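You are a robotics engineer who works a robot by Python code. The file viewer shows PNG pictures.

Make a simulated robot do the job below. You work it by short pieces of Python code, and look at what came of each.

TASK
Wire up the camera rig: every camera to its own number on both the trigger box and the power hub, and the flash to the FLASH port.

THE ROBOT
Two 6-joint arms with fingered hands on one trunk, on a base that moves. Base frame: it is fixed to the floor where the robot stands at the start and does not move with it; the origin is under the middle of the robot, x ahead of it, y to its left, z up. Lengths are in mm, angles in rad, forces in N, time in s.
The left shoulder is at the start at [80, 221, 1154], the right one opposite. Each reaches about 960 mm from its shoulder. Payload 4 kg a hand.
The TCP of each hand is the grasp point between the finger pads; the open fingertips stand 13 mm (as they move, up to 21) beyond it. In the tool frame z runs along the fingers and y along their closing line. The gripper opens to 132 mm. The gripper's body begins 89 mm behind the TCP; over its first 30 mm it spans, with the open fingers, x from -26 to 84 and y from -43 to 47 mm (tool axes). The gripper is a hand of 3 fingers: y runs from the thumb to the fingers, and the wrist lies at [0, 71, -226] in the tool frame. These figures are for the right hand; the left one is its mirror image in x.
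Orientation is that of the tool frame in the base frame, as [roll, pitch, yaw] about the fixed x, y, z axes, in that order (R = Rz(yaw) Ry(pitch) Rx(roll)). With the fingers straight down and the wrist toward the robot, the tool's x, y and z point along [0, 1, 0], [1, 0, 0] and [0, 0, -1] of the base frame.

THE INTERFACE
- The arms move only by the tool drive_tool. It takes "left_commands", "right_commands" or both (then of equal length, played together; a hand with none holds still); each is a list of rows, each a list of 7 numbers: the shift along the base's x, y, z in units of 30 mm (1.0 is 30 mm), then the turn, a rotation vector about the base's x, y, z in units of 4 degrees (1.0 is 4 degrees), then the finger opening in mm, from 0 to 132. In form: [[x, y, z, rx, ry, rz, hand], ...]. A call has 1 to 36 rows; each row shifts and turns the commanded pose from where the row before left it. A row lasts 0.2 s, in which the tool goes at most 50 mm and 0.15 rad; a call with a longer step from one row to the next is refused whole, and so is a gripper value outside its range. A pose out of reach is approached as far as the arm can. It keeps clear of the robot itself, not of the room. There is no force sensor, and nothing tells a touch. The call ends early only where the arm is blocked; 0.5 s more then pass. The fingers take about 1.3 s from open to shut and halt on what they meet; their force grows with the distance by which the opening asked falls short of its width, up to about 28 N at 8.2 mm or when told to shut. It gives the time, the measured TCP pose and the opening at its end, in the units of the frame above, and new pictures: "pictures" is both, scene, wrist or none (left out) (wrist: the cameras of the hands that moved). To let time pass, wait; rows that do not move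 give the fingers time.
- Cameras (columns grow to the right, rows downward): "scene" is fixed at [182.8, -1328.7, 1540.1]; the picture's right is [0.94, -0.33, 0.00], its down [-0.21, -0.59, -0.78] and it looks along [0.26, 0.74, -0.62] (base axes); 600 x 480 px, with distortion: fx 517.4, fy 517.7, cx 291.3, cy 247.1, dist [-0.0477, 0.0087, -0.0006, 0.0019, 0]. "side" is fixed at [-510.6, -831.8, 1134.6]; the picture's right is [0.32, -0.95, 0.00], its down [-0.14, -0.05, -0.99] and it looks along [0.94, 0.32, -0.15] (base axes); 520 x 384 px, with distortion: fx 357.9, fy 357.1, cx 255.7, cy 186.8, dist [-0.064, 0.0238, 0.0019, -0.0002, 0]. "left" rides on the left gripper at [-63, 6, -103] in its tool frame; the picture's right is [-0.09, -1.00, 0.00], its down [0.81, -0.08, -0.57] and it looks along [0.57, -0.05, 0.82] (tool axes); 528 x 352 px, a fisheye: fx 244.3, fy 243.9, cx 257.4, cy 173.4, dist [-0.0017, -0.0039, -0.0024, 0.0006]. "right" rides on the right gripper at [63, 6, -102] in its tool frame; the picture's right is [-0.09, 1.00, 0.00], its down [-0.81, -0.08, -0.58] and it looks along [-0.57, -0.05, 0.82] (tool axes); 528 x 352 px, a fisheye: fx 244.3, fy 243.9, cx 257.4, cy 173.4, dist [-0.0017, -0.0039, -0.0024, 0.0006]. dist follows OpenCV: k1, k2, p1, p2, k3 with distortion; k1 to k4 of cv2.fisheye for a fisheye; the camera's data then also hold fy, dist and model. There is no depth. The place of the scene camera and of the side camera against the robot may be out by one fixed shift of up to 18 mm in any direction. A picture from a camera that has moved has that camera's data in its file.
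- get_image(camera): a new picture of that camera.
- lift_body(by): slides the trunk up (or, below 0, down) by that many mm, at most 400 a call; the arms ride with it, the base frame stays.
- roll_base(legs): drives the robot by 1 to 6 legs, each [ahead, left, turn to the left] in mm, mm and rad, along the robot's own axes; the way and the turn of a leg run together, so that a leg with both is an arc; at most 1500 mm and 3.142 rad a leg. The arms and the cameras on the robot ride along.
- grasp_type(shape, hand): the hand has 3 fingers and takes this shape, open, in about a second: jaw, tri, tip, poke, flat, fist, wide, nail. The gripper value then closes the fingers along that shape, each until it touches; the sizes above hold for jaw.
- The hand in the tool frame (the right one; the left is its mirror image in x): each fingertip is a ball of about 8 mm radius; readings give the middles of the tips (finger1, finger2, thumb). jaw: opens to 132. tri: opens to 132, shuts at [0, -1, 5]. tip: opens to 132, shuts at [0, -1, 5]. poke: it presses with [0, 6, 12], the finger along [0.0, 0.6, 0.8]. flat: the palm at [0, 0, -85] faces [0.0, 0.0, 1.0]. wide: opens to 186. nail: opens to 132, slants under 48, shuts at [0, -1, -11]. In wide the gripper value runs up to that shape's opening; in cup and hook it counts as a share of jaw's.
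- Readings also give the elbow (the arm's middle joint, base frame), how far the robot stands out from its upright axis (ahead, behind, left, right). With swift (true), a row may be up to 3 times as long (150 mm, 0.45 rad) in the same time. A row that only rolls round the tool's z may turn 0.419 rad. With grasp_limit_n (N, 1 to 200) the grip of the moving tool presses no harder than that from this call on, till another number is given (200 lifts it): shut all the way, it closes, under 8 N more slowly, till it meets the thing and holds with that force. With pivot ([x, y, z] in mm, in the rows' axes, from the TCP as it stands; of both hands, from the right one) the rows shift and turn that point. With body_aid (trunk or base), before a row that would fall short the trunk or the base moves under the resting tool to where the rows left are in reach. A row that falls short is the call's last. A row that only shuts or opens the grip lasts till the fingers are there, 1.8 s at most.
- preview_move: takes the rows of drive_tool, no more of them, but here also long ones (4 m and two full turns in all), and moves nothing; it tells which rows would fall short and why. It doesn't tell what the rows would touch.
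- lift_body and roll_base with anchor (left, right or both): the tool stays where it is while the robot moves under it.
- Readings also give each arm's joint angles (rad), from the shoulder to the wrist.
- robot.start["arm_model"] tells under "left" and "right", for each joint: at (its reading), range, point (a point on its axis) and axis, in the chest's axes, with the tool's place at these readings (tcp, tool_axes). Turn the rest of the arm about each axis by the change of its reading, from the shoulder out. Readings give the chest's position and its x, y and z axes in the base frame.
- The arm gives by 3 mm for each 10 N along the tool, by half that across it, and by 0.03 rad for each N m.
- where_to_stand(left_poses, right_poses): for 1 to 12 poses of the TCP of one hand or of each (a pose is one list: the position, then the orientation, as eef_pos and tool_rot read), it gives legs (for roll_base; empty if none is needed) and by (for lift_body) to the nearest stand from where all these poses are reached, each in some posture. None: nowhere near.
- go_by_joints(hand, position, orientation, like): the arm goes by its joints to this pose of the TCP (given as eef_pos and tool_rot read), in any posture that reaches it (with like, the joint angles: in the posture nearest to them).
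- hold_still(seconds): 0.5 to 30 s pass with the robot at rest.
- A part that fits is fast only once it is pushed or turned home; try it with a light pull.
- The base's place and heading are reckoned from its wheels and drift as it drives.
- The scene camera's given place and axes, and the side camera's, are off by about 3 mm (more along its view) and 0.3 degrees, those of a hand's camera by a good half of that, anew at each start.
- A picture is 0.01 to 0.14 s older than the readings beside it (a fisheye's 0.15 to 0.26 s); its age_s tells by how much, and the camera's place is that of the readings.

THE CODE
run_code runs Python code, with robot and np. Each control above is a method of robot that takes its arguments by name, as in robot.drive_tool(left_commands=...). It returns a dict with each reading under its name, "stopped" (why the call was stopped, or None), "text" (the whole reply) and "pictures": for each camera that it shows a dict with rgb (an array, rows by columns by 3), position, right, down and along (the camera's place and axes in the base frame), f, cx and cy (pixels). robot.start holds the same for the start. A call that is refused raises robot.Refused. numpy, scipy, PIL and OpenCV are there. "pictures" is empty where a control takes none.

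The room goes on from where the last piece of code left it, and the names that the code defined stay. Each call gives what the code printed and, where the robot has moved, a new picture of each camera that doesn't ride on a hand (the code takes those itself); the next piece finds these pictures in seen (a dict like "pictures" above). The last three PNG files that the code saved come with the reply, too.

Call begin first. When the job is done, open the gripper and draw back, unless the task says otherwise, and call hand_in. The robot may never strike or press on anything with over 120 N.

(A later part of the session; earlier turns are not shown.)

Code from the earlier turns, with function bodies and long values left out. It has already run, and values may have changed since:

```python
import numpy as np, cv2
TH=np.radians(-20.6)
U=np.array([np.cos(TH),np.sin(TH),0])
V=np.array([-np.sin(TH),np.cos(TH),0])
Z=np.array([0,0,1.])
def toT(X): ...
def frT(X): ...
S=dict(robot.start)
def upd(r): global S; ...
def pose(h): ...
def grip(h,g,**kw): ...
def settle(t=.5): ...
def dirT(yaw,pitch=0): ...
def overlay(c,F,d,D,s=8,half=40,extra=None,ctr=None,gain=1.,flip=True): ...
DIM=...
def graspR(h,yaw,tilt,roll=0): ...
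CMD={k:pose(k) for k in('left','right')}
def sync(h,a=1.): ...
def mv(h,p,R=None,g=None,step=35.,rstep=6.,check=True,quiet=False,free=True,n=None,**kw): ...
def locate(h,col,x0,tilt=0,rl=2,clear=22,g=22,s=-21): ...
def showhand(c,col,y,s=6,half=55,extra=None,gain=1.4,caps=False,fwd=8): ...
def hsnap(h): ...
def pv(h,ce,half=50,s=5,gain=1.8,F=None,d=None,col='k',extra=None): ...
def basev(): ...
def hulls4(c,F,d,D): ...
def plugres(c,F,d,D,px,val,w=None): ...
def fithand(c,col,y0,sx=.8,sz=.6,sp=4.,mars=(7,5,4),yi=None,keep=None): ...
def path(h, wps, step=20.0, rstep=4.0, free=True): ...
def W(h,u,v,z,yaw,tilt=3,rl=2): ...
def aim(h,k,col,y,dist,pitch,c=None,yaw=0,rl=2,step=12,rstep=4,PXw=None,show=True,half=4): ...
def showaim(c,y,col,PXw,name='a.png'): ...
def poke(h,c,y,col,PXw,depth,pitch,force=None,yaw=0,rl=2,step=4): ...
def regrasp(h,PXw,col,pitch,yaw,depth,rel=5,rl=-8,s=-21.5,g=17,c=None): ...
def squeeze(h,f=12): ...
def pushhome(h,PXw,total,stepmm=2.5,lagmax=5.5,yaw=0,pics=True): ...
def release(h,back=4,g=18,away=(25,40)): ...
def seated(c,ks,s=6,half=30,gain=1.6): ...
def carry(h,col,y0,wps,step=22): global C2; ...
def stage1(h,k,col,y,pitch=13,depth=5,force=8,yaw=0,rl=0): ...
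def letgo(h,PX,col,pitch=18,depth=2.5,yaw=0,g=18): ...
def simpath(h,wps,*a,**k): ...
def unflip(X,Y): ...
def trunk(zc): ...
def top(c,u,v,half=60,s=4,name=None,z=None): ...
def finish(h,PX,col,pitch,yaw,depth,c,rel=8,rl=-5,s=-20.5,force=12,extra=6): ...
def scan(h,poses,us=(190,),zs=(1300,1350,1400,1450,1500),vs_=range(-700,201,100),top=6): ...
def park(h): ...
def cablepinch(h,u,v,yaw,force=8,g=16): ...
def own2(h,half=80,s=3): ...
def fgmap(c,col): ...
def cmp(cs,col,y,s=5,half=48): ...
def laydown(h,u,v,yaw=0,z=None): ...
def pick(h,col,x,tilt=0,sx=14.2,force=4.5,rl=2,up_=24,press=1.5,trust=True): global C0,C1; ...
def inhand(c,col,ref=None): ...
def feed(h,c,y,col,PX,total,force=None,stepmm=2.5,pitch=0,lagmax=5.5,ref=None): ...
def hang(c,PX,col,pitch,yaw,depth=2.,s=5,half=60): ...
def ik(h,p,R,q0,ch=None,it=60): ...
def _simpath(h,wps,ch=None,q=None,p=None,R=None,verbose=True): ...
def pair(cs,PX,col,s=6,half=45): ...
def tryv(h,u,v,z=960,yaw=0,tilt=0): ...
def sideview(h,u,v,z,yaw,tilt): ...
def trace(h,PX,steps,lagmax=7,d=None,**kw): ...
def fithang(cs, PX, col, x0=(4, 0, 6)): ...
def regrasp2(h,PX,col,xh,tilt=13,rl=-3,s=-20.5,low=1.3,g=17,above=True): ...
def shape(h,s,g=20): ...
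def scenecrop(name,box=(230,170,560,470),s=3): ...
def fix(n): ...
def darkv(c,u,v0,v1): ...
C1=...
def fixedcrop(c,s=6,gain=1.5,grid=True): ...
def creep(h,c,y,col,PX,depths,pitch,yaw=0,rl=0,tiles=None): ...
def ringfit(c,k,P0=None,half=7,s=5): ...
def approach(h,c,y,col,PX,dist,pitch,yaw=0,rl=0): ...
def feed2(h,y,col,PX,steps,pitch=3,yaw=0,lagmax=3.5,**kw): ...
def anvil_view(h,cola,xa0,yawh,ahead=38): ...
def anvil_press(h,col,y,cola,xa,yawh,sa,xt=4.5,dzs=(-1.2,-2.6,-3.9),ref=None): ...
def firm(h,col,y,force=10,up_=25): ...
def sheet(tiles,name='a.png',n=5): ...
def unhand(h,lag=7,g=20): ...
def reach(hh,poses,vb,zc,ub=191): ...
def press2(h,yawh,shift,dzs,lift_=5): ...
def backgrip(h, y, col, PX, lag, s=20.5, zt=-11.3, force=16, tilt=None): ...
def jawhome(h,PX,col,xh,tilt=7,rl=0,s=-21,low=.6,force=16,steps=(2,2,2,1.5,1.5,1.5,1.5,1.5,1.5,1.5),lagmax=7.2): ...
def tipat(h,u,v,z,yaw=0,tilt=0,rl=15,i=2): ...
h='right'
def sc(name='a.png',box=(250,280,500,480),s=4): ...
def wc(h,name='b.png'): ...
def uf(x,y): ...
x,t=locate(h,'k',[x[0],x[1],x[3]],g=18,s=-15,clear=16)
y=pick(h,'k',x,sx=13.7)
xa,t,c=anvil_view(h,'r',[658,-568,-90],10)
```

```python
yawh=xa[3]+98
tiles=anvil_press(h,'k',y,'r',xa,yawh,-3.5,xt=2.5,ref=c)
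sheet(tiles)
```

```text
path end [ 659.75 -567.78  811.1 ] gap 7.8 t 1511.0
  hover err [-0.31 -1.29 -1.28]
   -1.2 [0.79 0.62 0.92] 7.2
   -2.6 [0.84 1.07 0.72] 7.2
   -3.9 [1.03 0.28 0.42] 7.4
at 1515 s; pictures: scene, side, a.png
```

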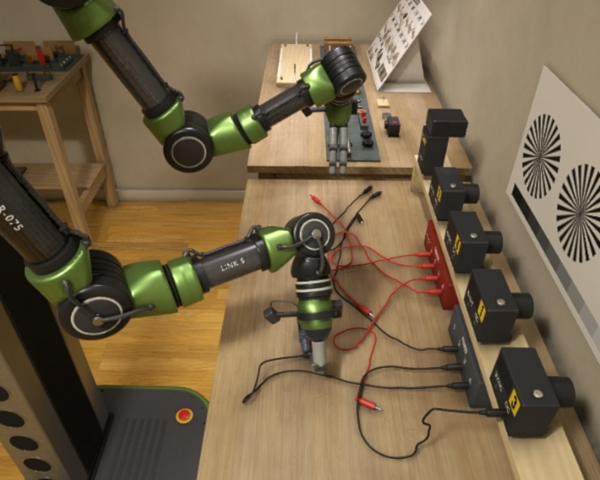

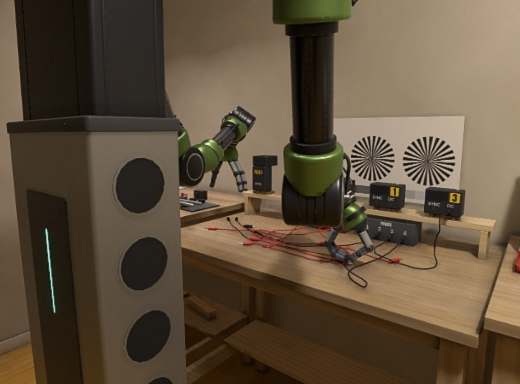

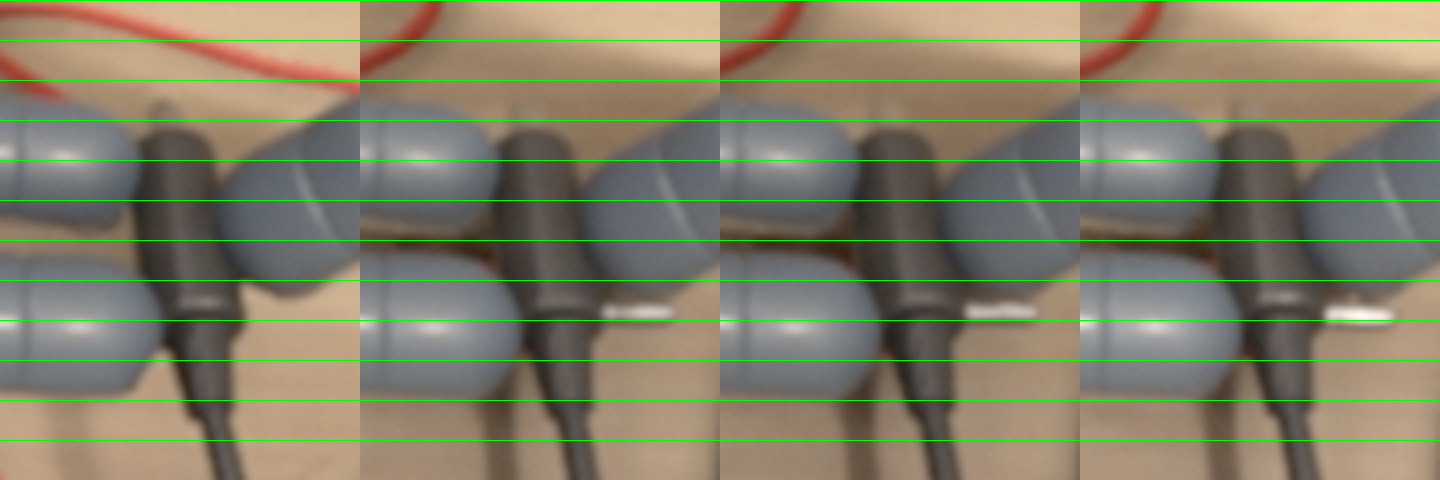

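```python
c1=hsnap(h);print(S[h+'_fingertips'])
p0,R0=CMD[h];mv(h,p0+Z*3,R0,step=2,free=False);settle();c2=hsnap(h);print(S[h+'_fingertips'])
Fa=frT(xa[:3]);da=dirT(xa[3])
sheet([overlay(cc,Fa,da,DIM['r'],s=5,half=70,gain=1.6) for cc in (c1,c2)])
s_=sc('b.png',box=(270,320,370,400),s=8)
```

```text
[[11.9, 10.8, -11.4], [-11.4, 12.7, -10.2], [0.5, -13.3, -12.3]]
right at [ 660.15 -566.56  810.1 ] err [-0.02 -1.25  0.47] [-0.08 -0.13 -0.07] gap 7.5 t 1516.1
[[11.9, 10.8, -11.4], [-11.4, 12.7, -10.2], [0.5, -13.3, -12.3]]
at 1517 s; pictures: scene, side, a.png, b.png
```

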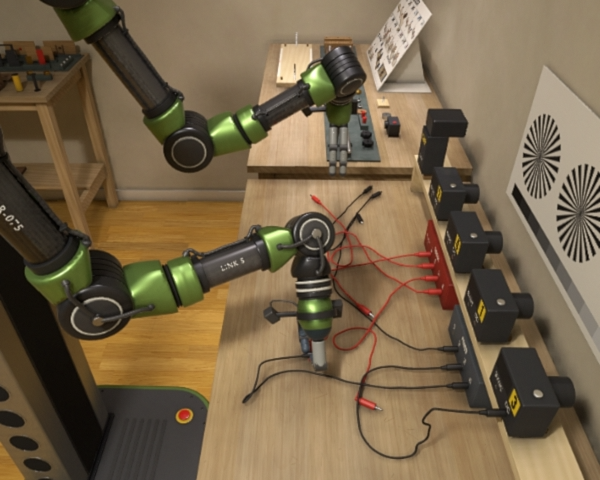

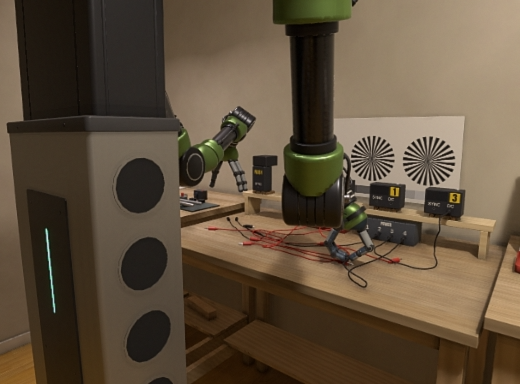

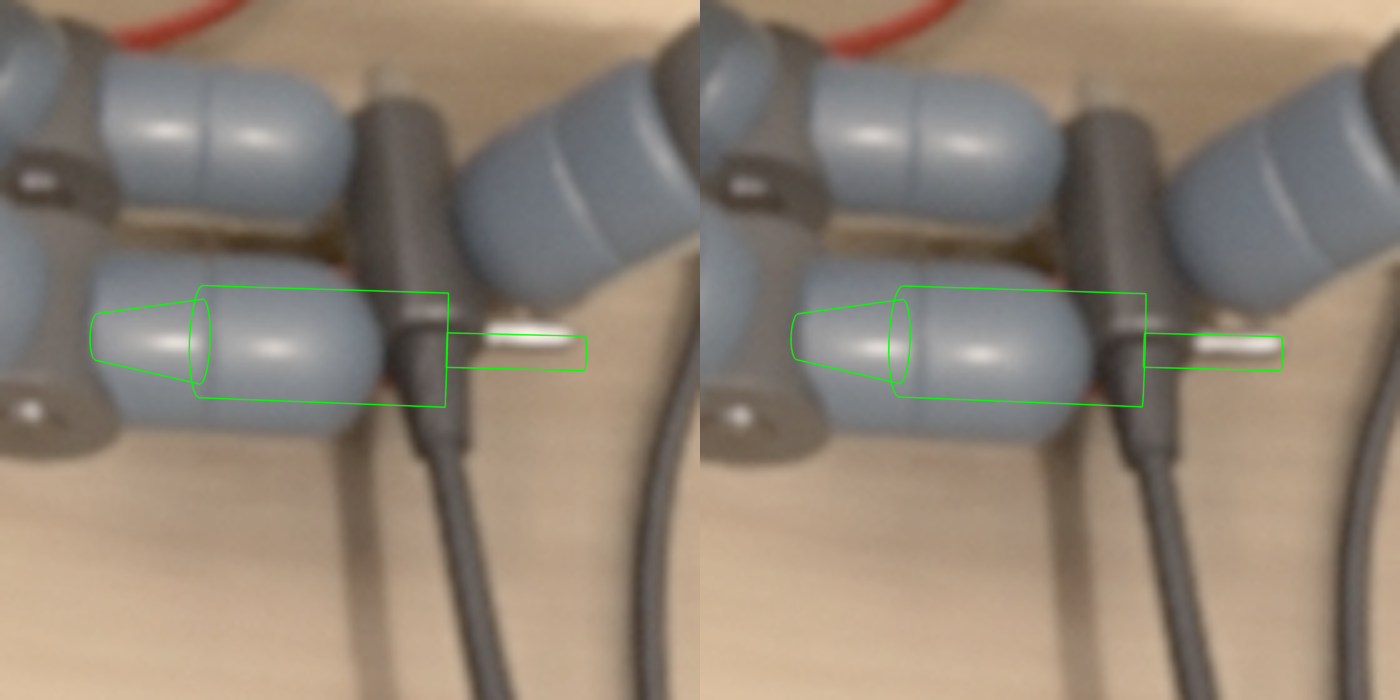

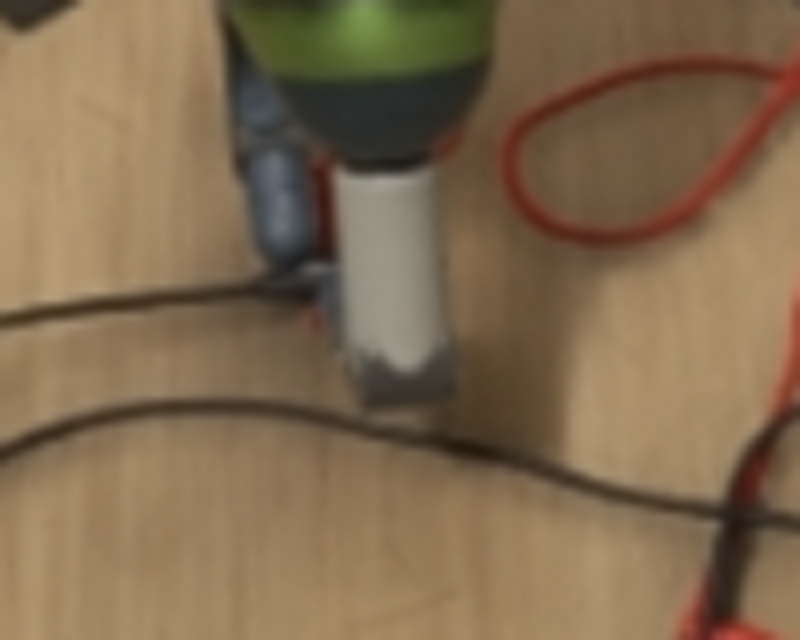

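```python
p0,R0=CMD[h];tiles=[fixedcrop(c2,s=4)]
for dz in (-3,-4.2,-5.4):
    mv(h,p0+Z*dz,R0,step=1.5,free=False,quiet=True,grasp_limit_n=1);settle(.7);c=hsnap(h);tiles.append(fixedcrop(c,s=4))
    print(dz,toT(pose(h)[0]),toT(CMD[h][0])[2],S[h+'_finger_gap'],S[h+'_fingertips'])
    if toT(pose(h)[0])[2]<807.3: break
sheet(tiles)
```

```text
-3 [ 661.39 -565.88  810.6 ] 806.6257468069567 7.5 [[11.9, 10.8, -11.4], [-11.4, 12.7, -10.2], [0.5, -13.3, -12.3]]
-4.2 [ 660.48 -566.01  807.7 ] 805.4257468069567 7.6 [[11.9, 10.8, -11.4], [-11.4, 12.7, -10.2], [0.5, -13.3, -12.3]]
-5.4 [ 660.17 -565.48  807.8 ] 804.2257468069567 7.8 [[11.9, 10.8, -11.4], [-11.4, 12.7, -10.2], [0.5, -13.3, -12.3]]
at 1520 s; pictures: scene, side, a.png
```

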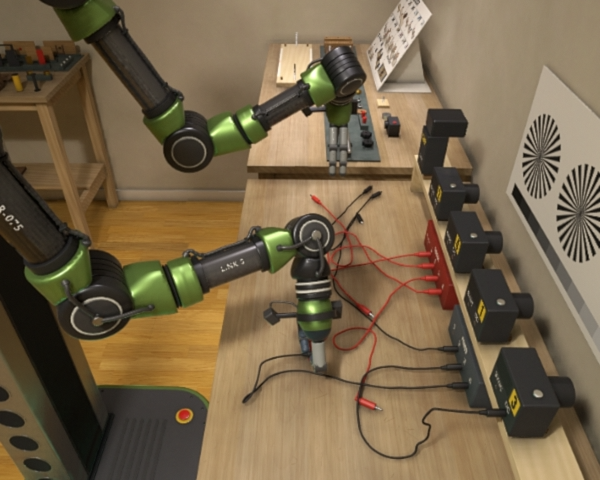

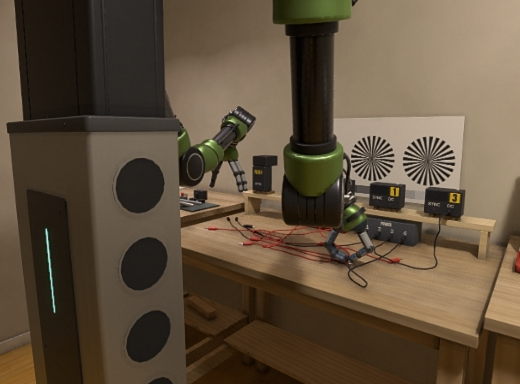

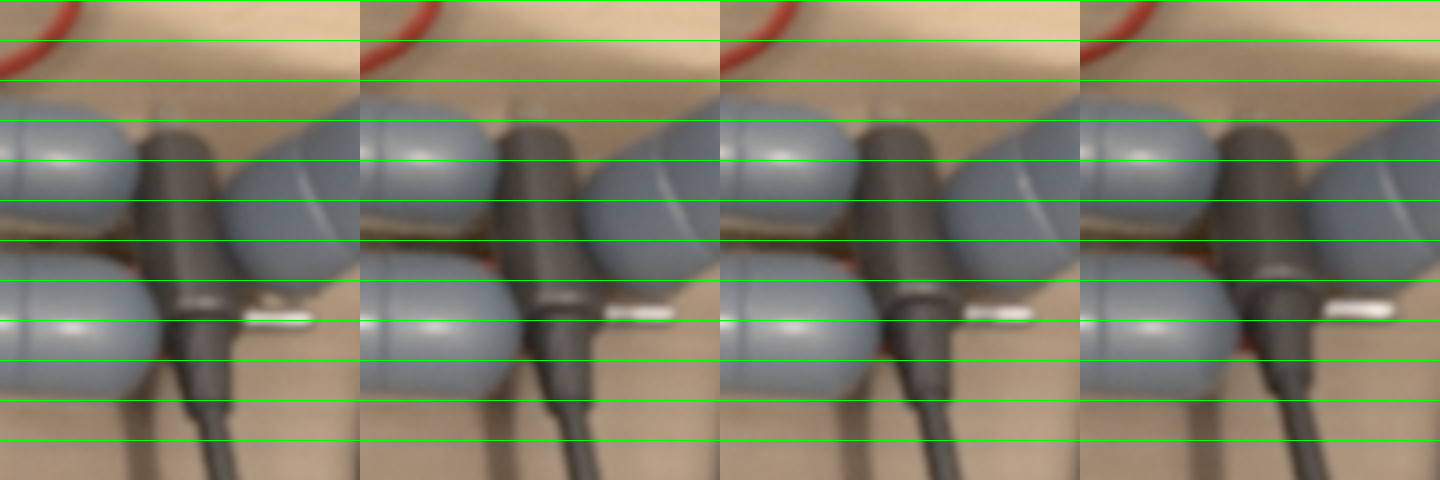

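```python
p0,R0=CMD[h];PP=(p0.copy(),R0.copy())
mv(h,p0+Z*3,R0,step=2,free=False,quiet=True);grip(h,0,grasp_limit_n=4)
mv(h,p0+Z*28,R0,step=6,free=False,quiet=True);settle();c=hsnap(h)
y1,e=fithand(c,'k',[y[0],y[1],-9,0,8],sx=.3,sz=3,sp=6);print(y1,e,S[h+'_finger_gap'])
sheet([showhand(c,'k',y1,s=4,half=60),fixedcrop(c,s=4)])
```

```text
[-13.82   1.55  -8.82   4.48   7.12] 0.3233636771861989 7.5
at 1524 s; pictures: scene, side, a.png
```

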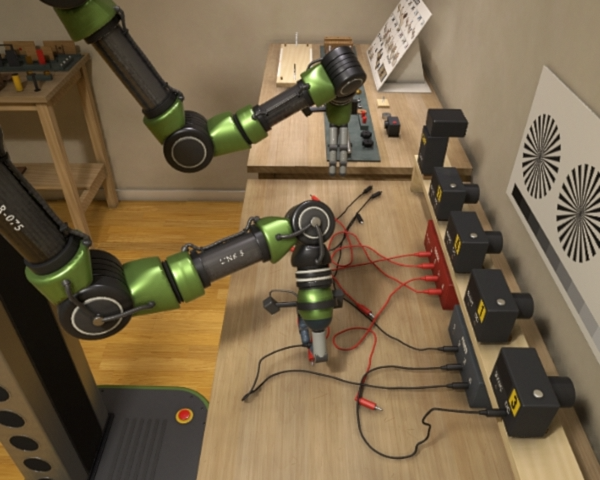

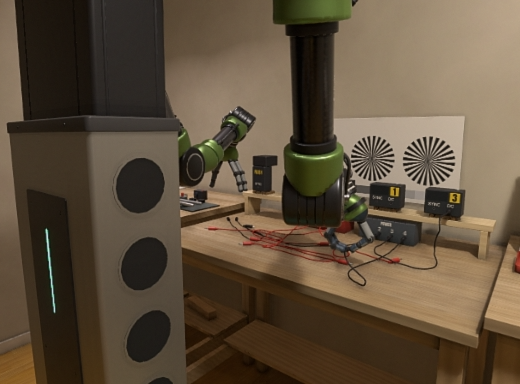

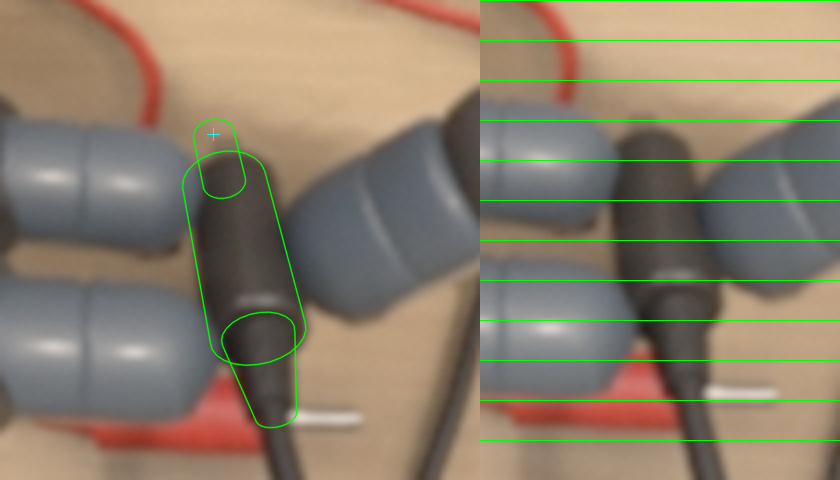

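```python
def press3(h,col,cola,xa,yawh,sa,xt,yl,zts,bias=np.zeros(3),lagmax=6.5,z0=2.5):
    # press till the held plug's axis at x=xt (tool, + = rear) lies at tool depth zt
    sg=1 if h=='right' else -1
    A_=frT(xa[:3])+dirT(xa[3])*sa;A_[2]=801.3+2*DIM[cola]['rb']+DIM[col]['rb']
    R=graspR(h,yawh,0,1);P=lambda zt:A_-R@np.array([sg*xt,yl,zt])
    p=P(zts[0]);path(h,[(p+Z*14,R),(p+Z*z0,R)],step=8,free=False);settle()
    e=pose(h)[0]-p-Z*z0;print('  hover err',toT(e));cor=-e*np.array([.7,.7,0]);tiles=[fixedcrop(hsnap(h),s=4)]
    mv(h,p+cor,R,step=2,free=False,quiet=True,grasp_limit_n=1);dz=0
    while dz>-8.5:
        dz-=1.2
        mv(h,p+cor+Z*dz,R,step=1.5,free=False,quiet=True);settle(.6);c=hsnap(h);zt=c['tcp'][2]-A_[2]
        print('  cmd %.1f zt %.1f'%(zts[0]+dz,zt),S[h+'_finger_gap']);tiles.append(fixedcrop(c,s=4))
        if zt<zts[1] or zt-(zts[0]+dz)>lagmax: break
    return tiles
tiles=press3(h,'k','r',xa,xa[3]+84,-3.5,-3,.3,(-10.1,-11.3))
sheet(tiles[:1]+tiles[1:][-4:])
```

```text
path end [ 654.26 -567.38  811.6 ] gap 7.5 t 1525.3
  hover err [-0.31 -1.25  0.75]
  cmd -11.3 zt -9.8 7.5
  cmd -12.5 zt -10.2 7.7
  cmd -13.7 zt -10.3 7.9
  cmd -14.9 zt -11.6 7.9
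at 1530 s; pictures: scene, side, a.png
```

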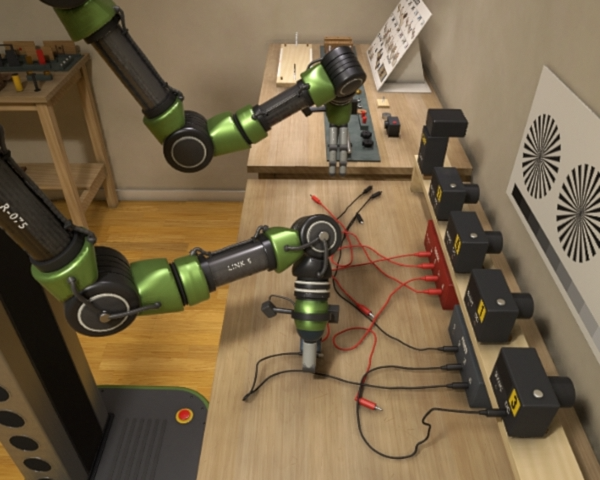

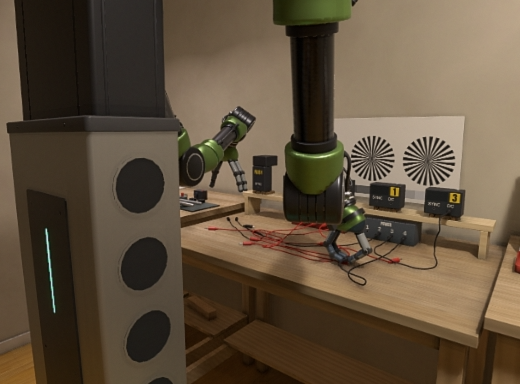

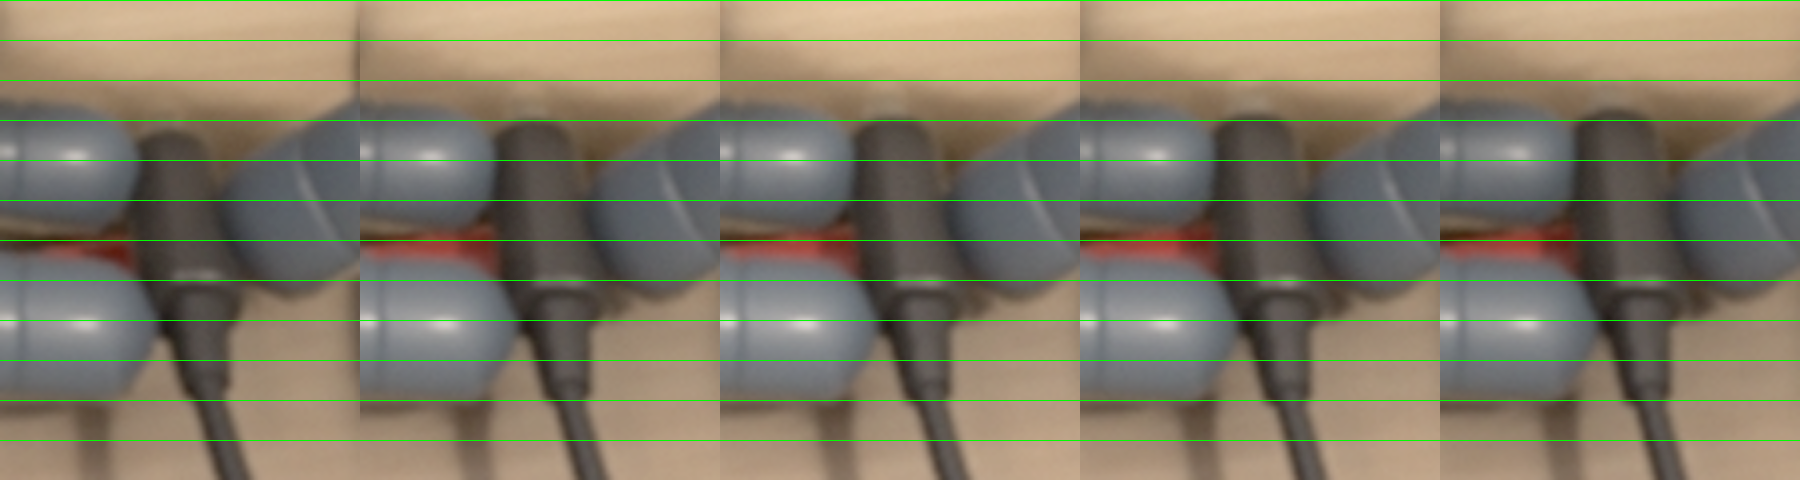

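```python
p0,R0=CMD[h];mv(h,p0+Z*2.5,R0,step=2,free=False,quiet=True)
c,y=firm(h,'k',[-13.8,.3,0,0,0]);REF=(c,y)
sheet([showhand(c,'k',y,s=4,half=60),fixedcrop(c,s=4)])
for vb in (-330,-300,-260,-220):
    print(vb,reach('right',[(905,-417,918,0,3,0),(850,-417,935,0,3,0),(700,-480,900,0,0,0)],vb,1400))
```

```text
firm [-13.64   0.88 -11.98   1.23   4.83] 0.37 7.1
-330 [0.31, 0.1, -1]
-300 [0.3, 0.11, 0.0]
-260 [0.31, 0.14, 0.05]
-220 [0.33, 0.17, 0.11]
at 1534 s; pictures: scene, side, a.png
```

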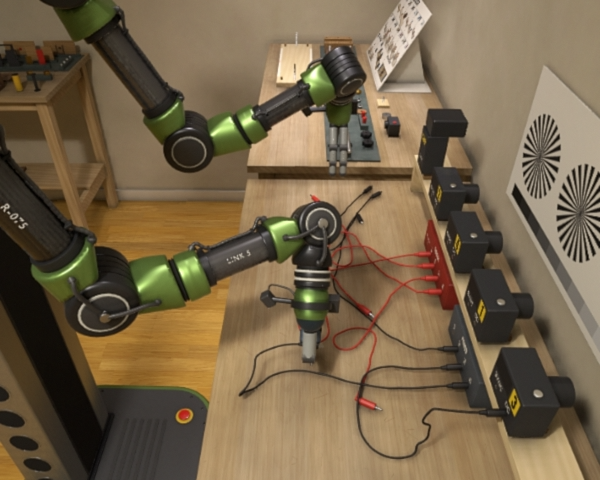

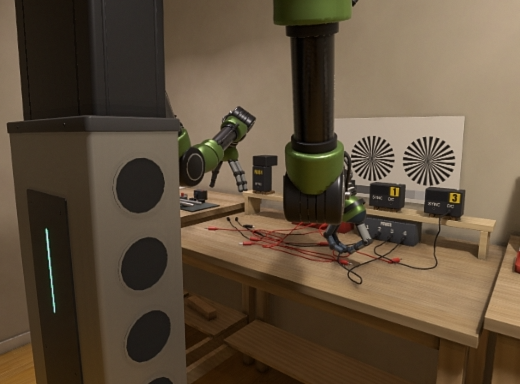

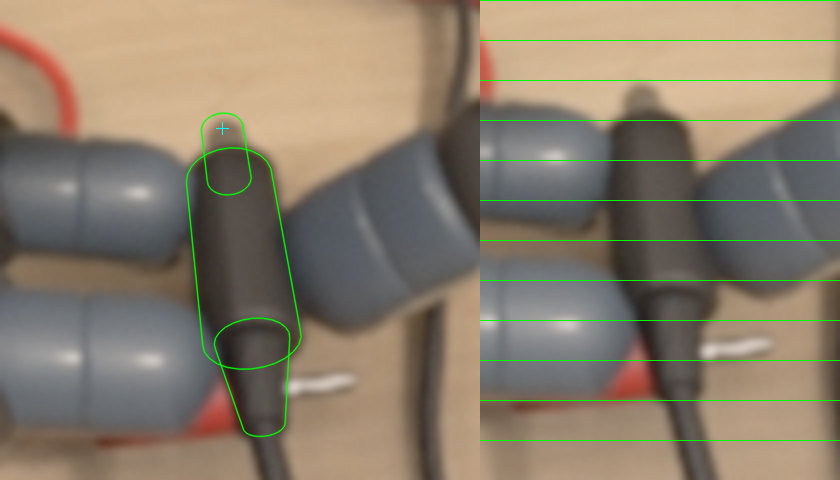

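```python
y=np.array([-13.9,.3,-11.6,1.2,3.]);REF=(c,y)
park('left')
mv(h,frT([700,-540,880]),graspR(h,0,5,0),step=14,quiet=True)
def goto_a(v,u=190,anchor=None):
    b=toT(S['robot x, y, heading'][:2]+[0]);e=S['robot x, y, heading'][2]-TH
    du,dv=u-b[0],v-b[1]
    leg=[float(du*np.cos(e)+dv*np.sin(e)),float(-du*np.sin(e)+dv*np.cos(e)),float(-e if abs(e)>.01 else 0)]
    r=upd(robot.roll_base(legs=[leg],**({'anchor':anchor} if anchor else {})));sync('left');sync('right')
    print('base',r['stopped'],toT(S['robot x, y, heading'][:2]+[0])[:2],np.degrees(S['robot x, y, heading'][2]-TH),toT(pose('right')[0]),toT(pose('left')[0]),S['chest position'][2]);return r
r=goto_a(-250,175,anchor='right')
c=wc(h)
```

```text
base None [ 168.9 -253.8] -0.3129595222750469 [ 699.89 -547.24  880.2 ] [635.71 141.94 987.8 ] 1399.9
at 1543 s; pictures: scene, side, b.png
```

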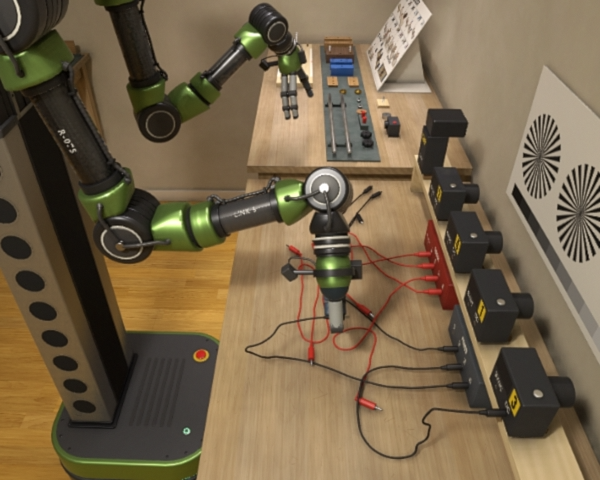

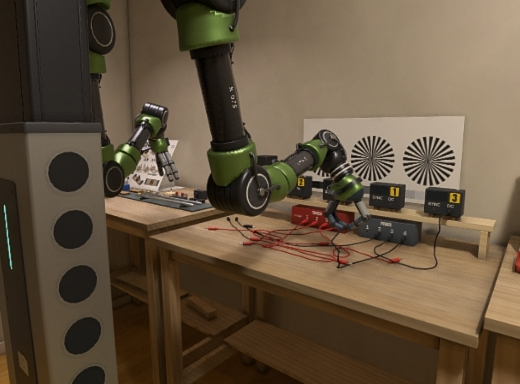

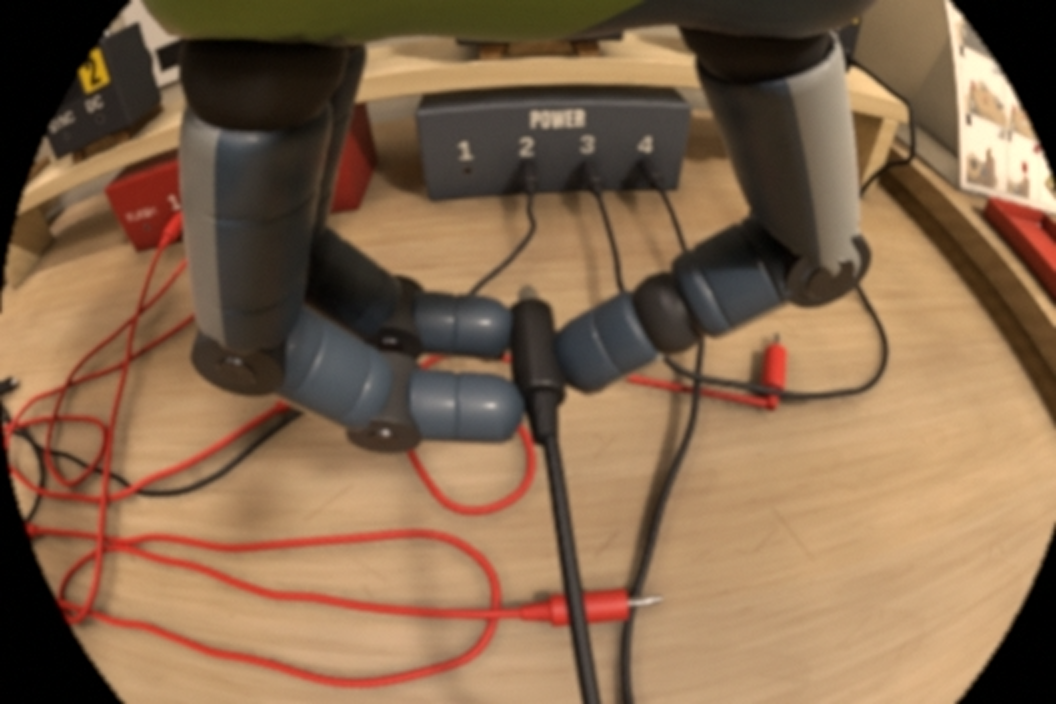

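```python
path(h,[W(h,760,-500,925,0,6,0),W(h,830,-430,925,0,4,0)],step=14)
c,PX=aim(h,'D4','k',y,28,1,rl=0,half=8)
showaim(c,y,'k',PX);s_=sc('b.png',box=(220,240,520,480),s=3)
```

```text
path end [ 829.77 -430.91  926.6 ] gap 7.1 t 1546.3
port D4 [ 923.68 -423.04  928.6 ] score 0.95 shift [ 0.15 -6.01  0.1 ]
  tip to port: along 27.9, left -4.4, up 0.4 gap 7.1
at 1549 s; pictures: scene, side, a.png, b.png
```

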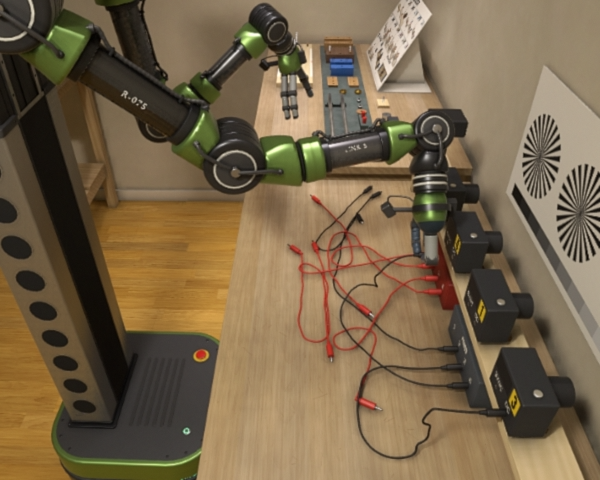

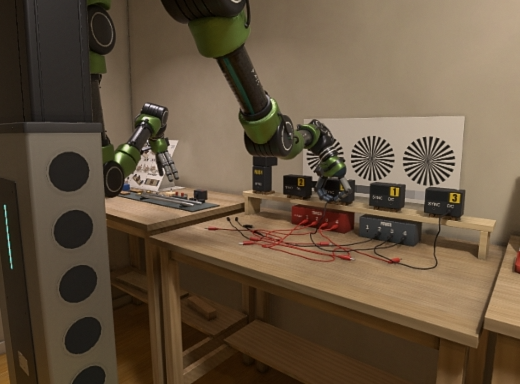

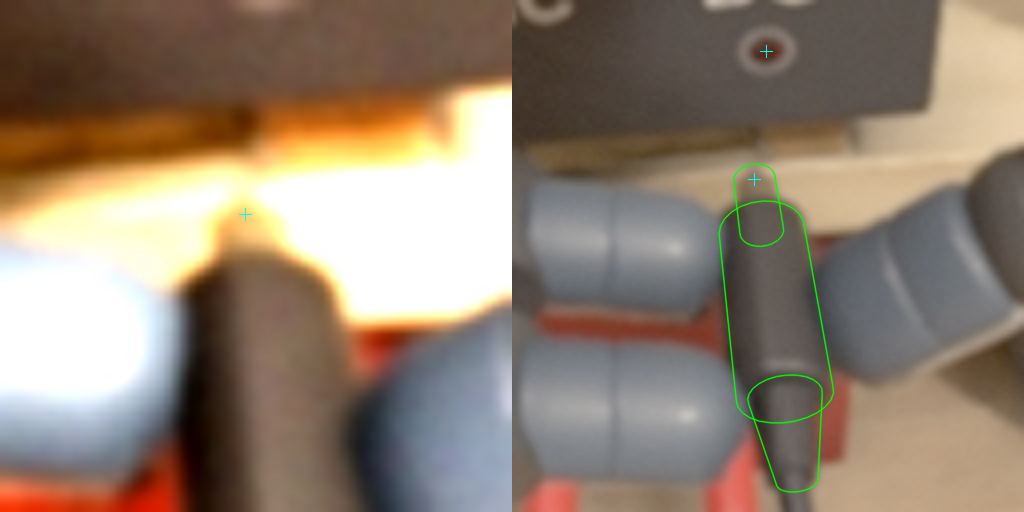

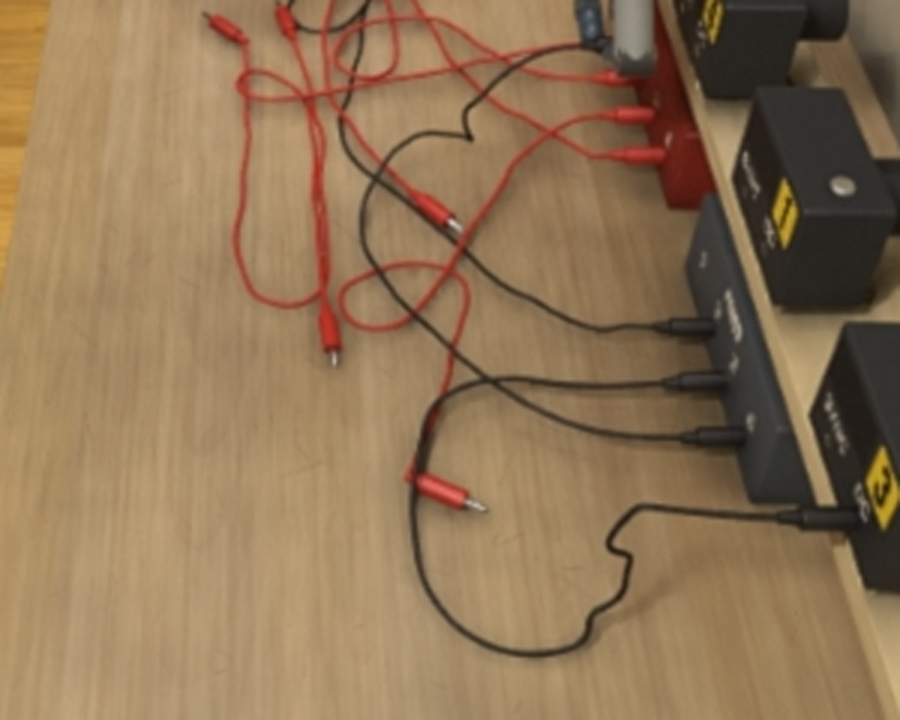

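```python
c,PX=aim(h,'D4','k',y,16,1,c=c,rl=0,PXw=PX,step=6)
c,PX=aim(h,'D4','k',y,9,1,c=c,rl=0,PXw=PX,step=4,half=3)
showaim(c,y,'k',PX)
```

```text
port D4 [ 924.21 -422.47  928.83] score 0.87 shift [ 0.59 -1.84  0.33]
  tip to port: along 16.4, left -0.1, up -0.7 gap 7.1
port D4 [ 923.38 -422.5   928.19] score 0.82 shift [-0.59 -0.76 -0.31]
  tip to port: along 9.3, left 0.5, up 0.1 gap 7.1
at 1552 s; pictures: scene, side, a.png
```

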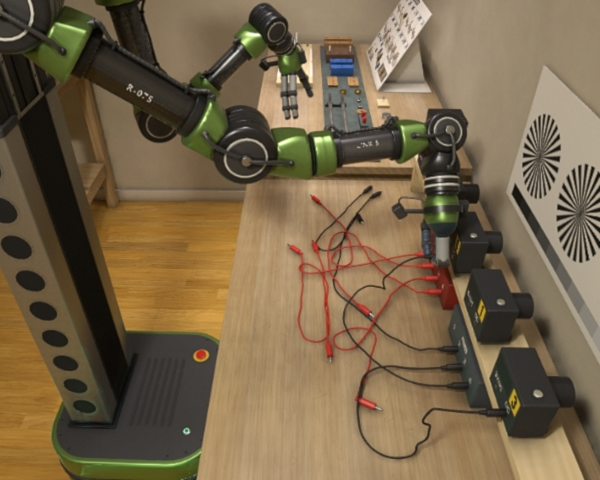

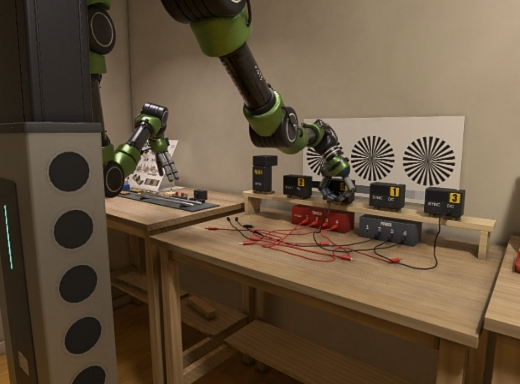

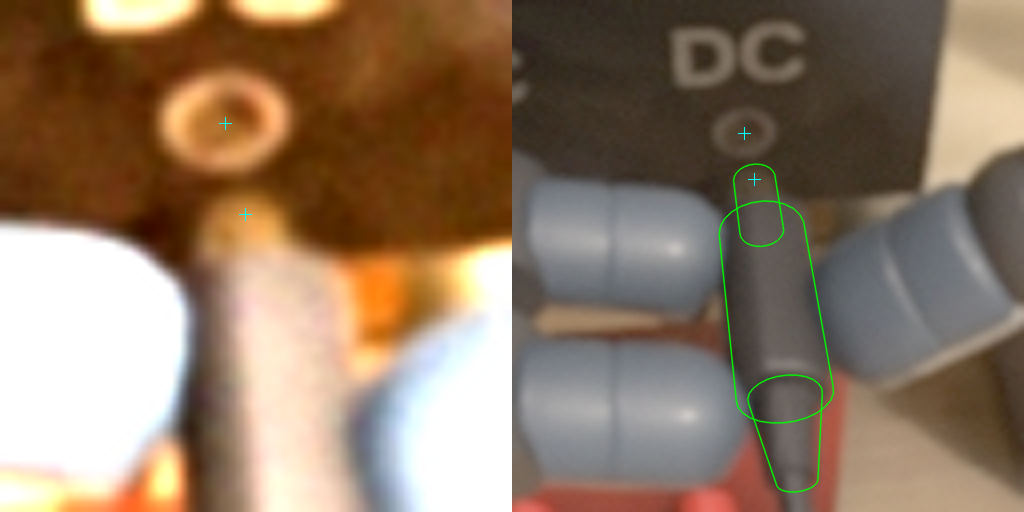

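```python
PX=frT([923.7,-422.5,928.5])+Z*.2
c,t0=approach(h,c,y,'k',PX,2.5,1)
c,tiles=feed2(h,y,'k',PX,[2,2,2,2,2],pitch=0,lagmax=3.2)
sheet([t0]+tiles,n=3)
```

```text
tip-port [0.2 0.5 0.4] lag [ 0.3  0.6 -0.6] gap 7.1
  tip-port [ 2.1 -0.6 -0.4] lag [0.4 1.7 0.2] gap 7.2
  tip-port [ 2.7 -0.3  0.5] lag [ 1.8  1.5 -0.7] gap 7.2
  tip-port [ 4.6 -1.1  0.6] lag [ 2.   2.3 -0.8] gap 7.2
  tip-port [ 4.7 -1.2 -0.6] lag [3.9 2.4 0.3] gap 7.2
at 1560 s; pictures: scene, side, a.png
```

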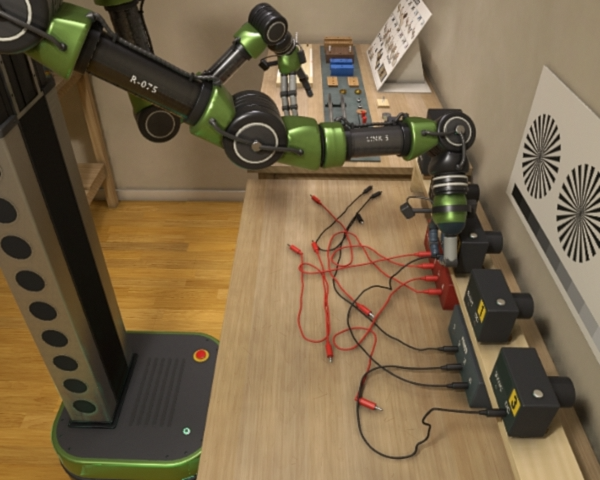

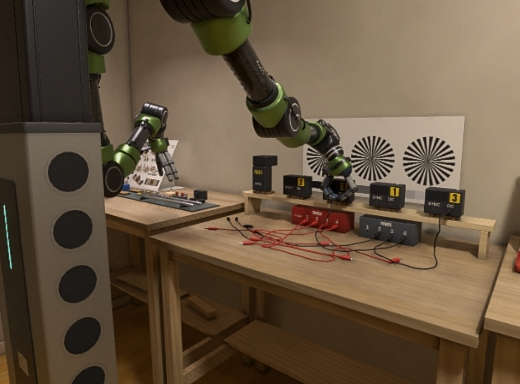

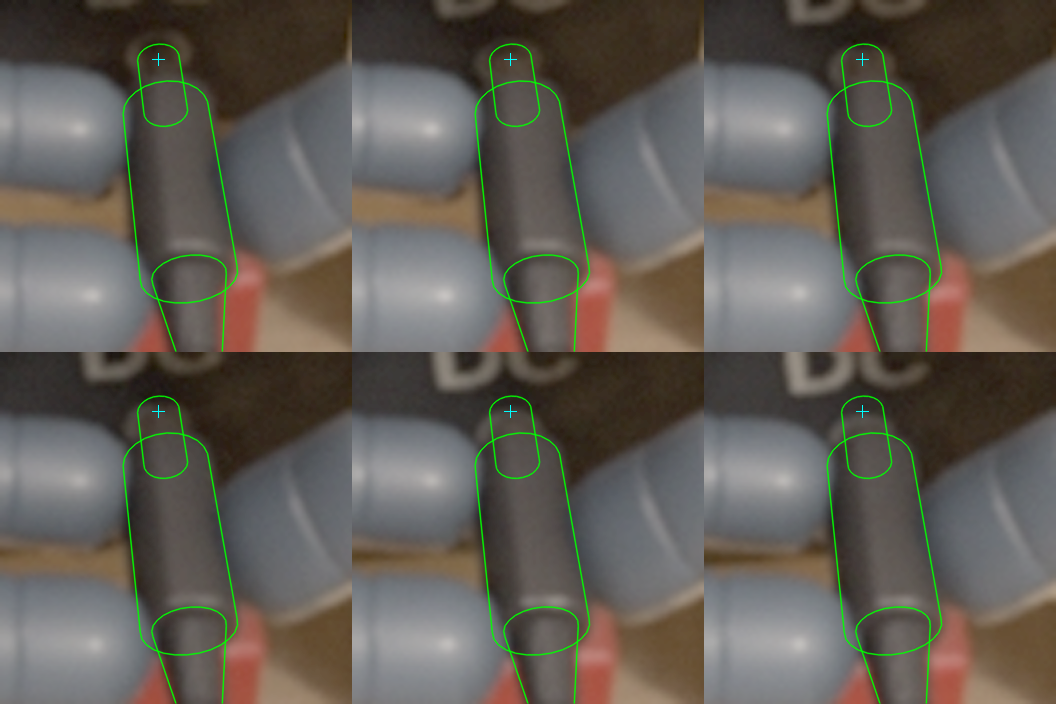

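```python
y2,tiles=backgrip(h,y,'k',PX,3.9)
print(y2,S[h+'_finger_gap'],toT(pose(h)[0]-PX));sheet(tiles)
```

```text
[-20.47   0.28 -10.23   1.2    3.  ] 5.7 [-24.53  -0.91 -10.9 ]
at 1565 s; pictures: scene, side, a.png
```

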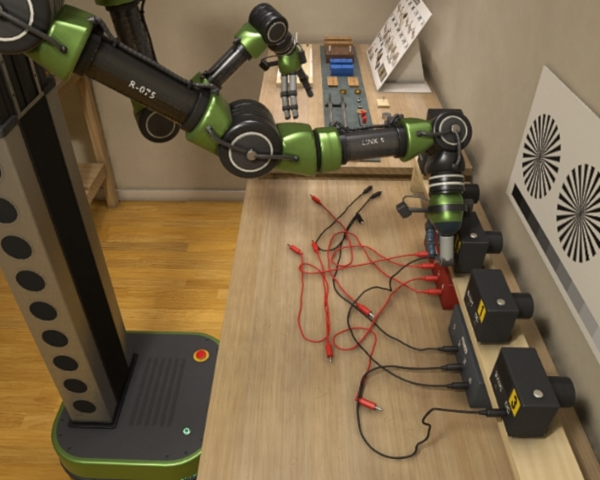

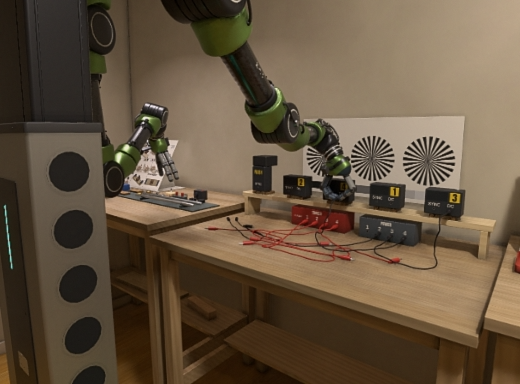

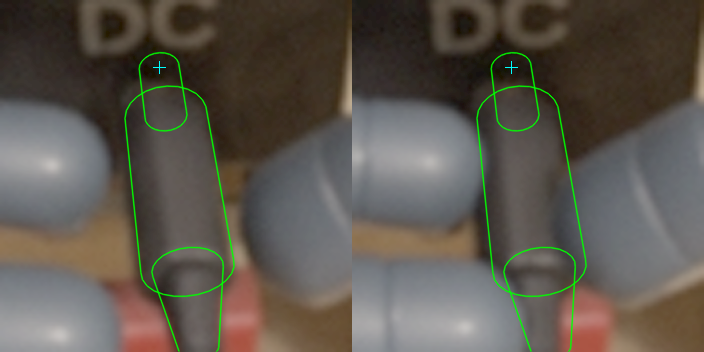

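```python
lag=trace(h,PX,[2,2,1.5,1.5,1.5,1.5,1.5,1.5,1.5],lagmax=7);settle()
t=pv(h,PX-U*16,half=55,s=5,F=PX,d=U,col='k');sheet([t])
```

```text
cmd -22.2 tcp -24.3 lag [ 2.1  2.1 -1. ] gap 5.6
  cmd -20.2 tcp -23.5 lag [3.3 2.  0.5] gap 5.7
  cmd -18.7 tcp -22.6 lag [ 3.9  2.6 -0. ] gap 5.8
  cmd -17.2 tcp -22.4 lag [ 5.2  2.  -0.4] gap 5.8
  cmd -15.7 tcp -22.1 lag [ 6.3  1.8 -0.3] gap 5.8
  cmd -14.2 tcp -21.2 lag [7.  1.5 0.2] gap 5.9
  cmd -12.7 tcp -21.0 lag [8.3 1.5 0.7] gap 6.2
  gap 6.2 [[12.4, 8.8, -10.7], [-12.0, 12.2, -11.8], [0.2, -9.3, -14.5]]
at 1571 s; pictures: scene, side, a.png
```

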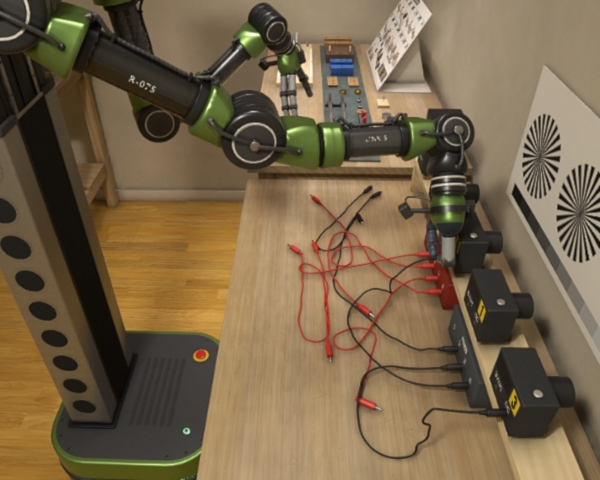

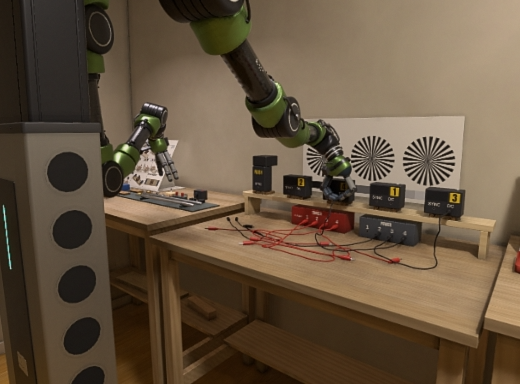

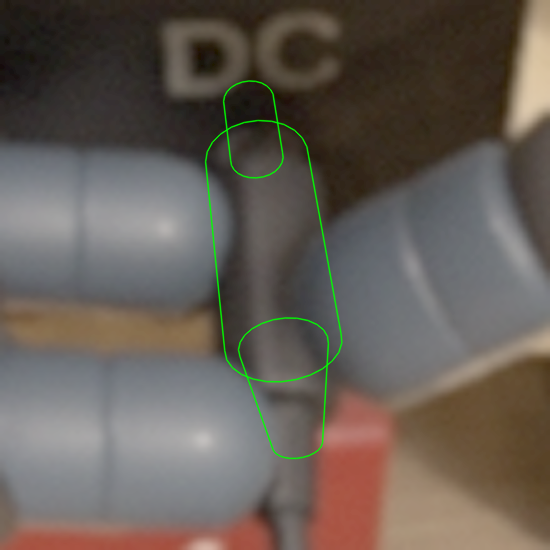

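```python
unhand(h,lag=7.5);settle()
c1=hsnap(h)
p0,R0=CMD[h];mv(h,p0+V*25-U*5,graspR(h,-12,3,0),g=60,quiet=True);settle();c2=hsnap(h)
xh,(F,d)=fithang([c1,c2],PX,'k',x0=(5,0,6))
sheet([overlay(cc,F,d,DIM['k'],s=6,half=40,gain=1.8,extra=[PX]) for cc in (c1,c2)]+[overlay(c2,None,d,DIM['k'],s=6,half=40,gain=1.8,ctr=F-d*10)])
s_=sc('b.png',box=(400,215,480,295),s=8)
```

```text
path end [ 871.05 -423.93  954.2 ] gap 19.7 t 1577.3
hang depth,yaw,pitch,dv,dz [ 5.37 -0.36  7.26  0.32 -0.28] 0.35
at 1579 s; pictures: scene, side, a.png, b.png
```

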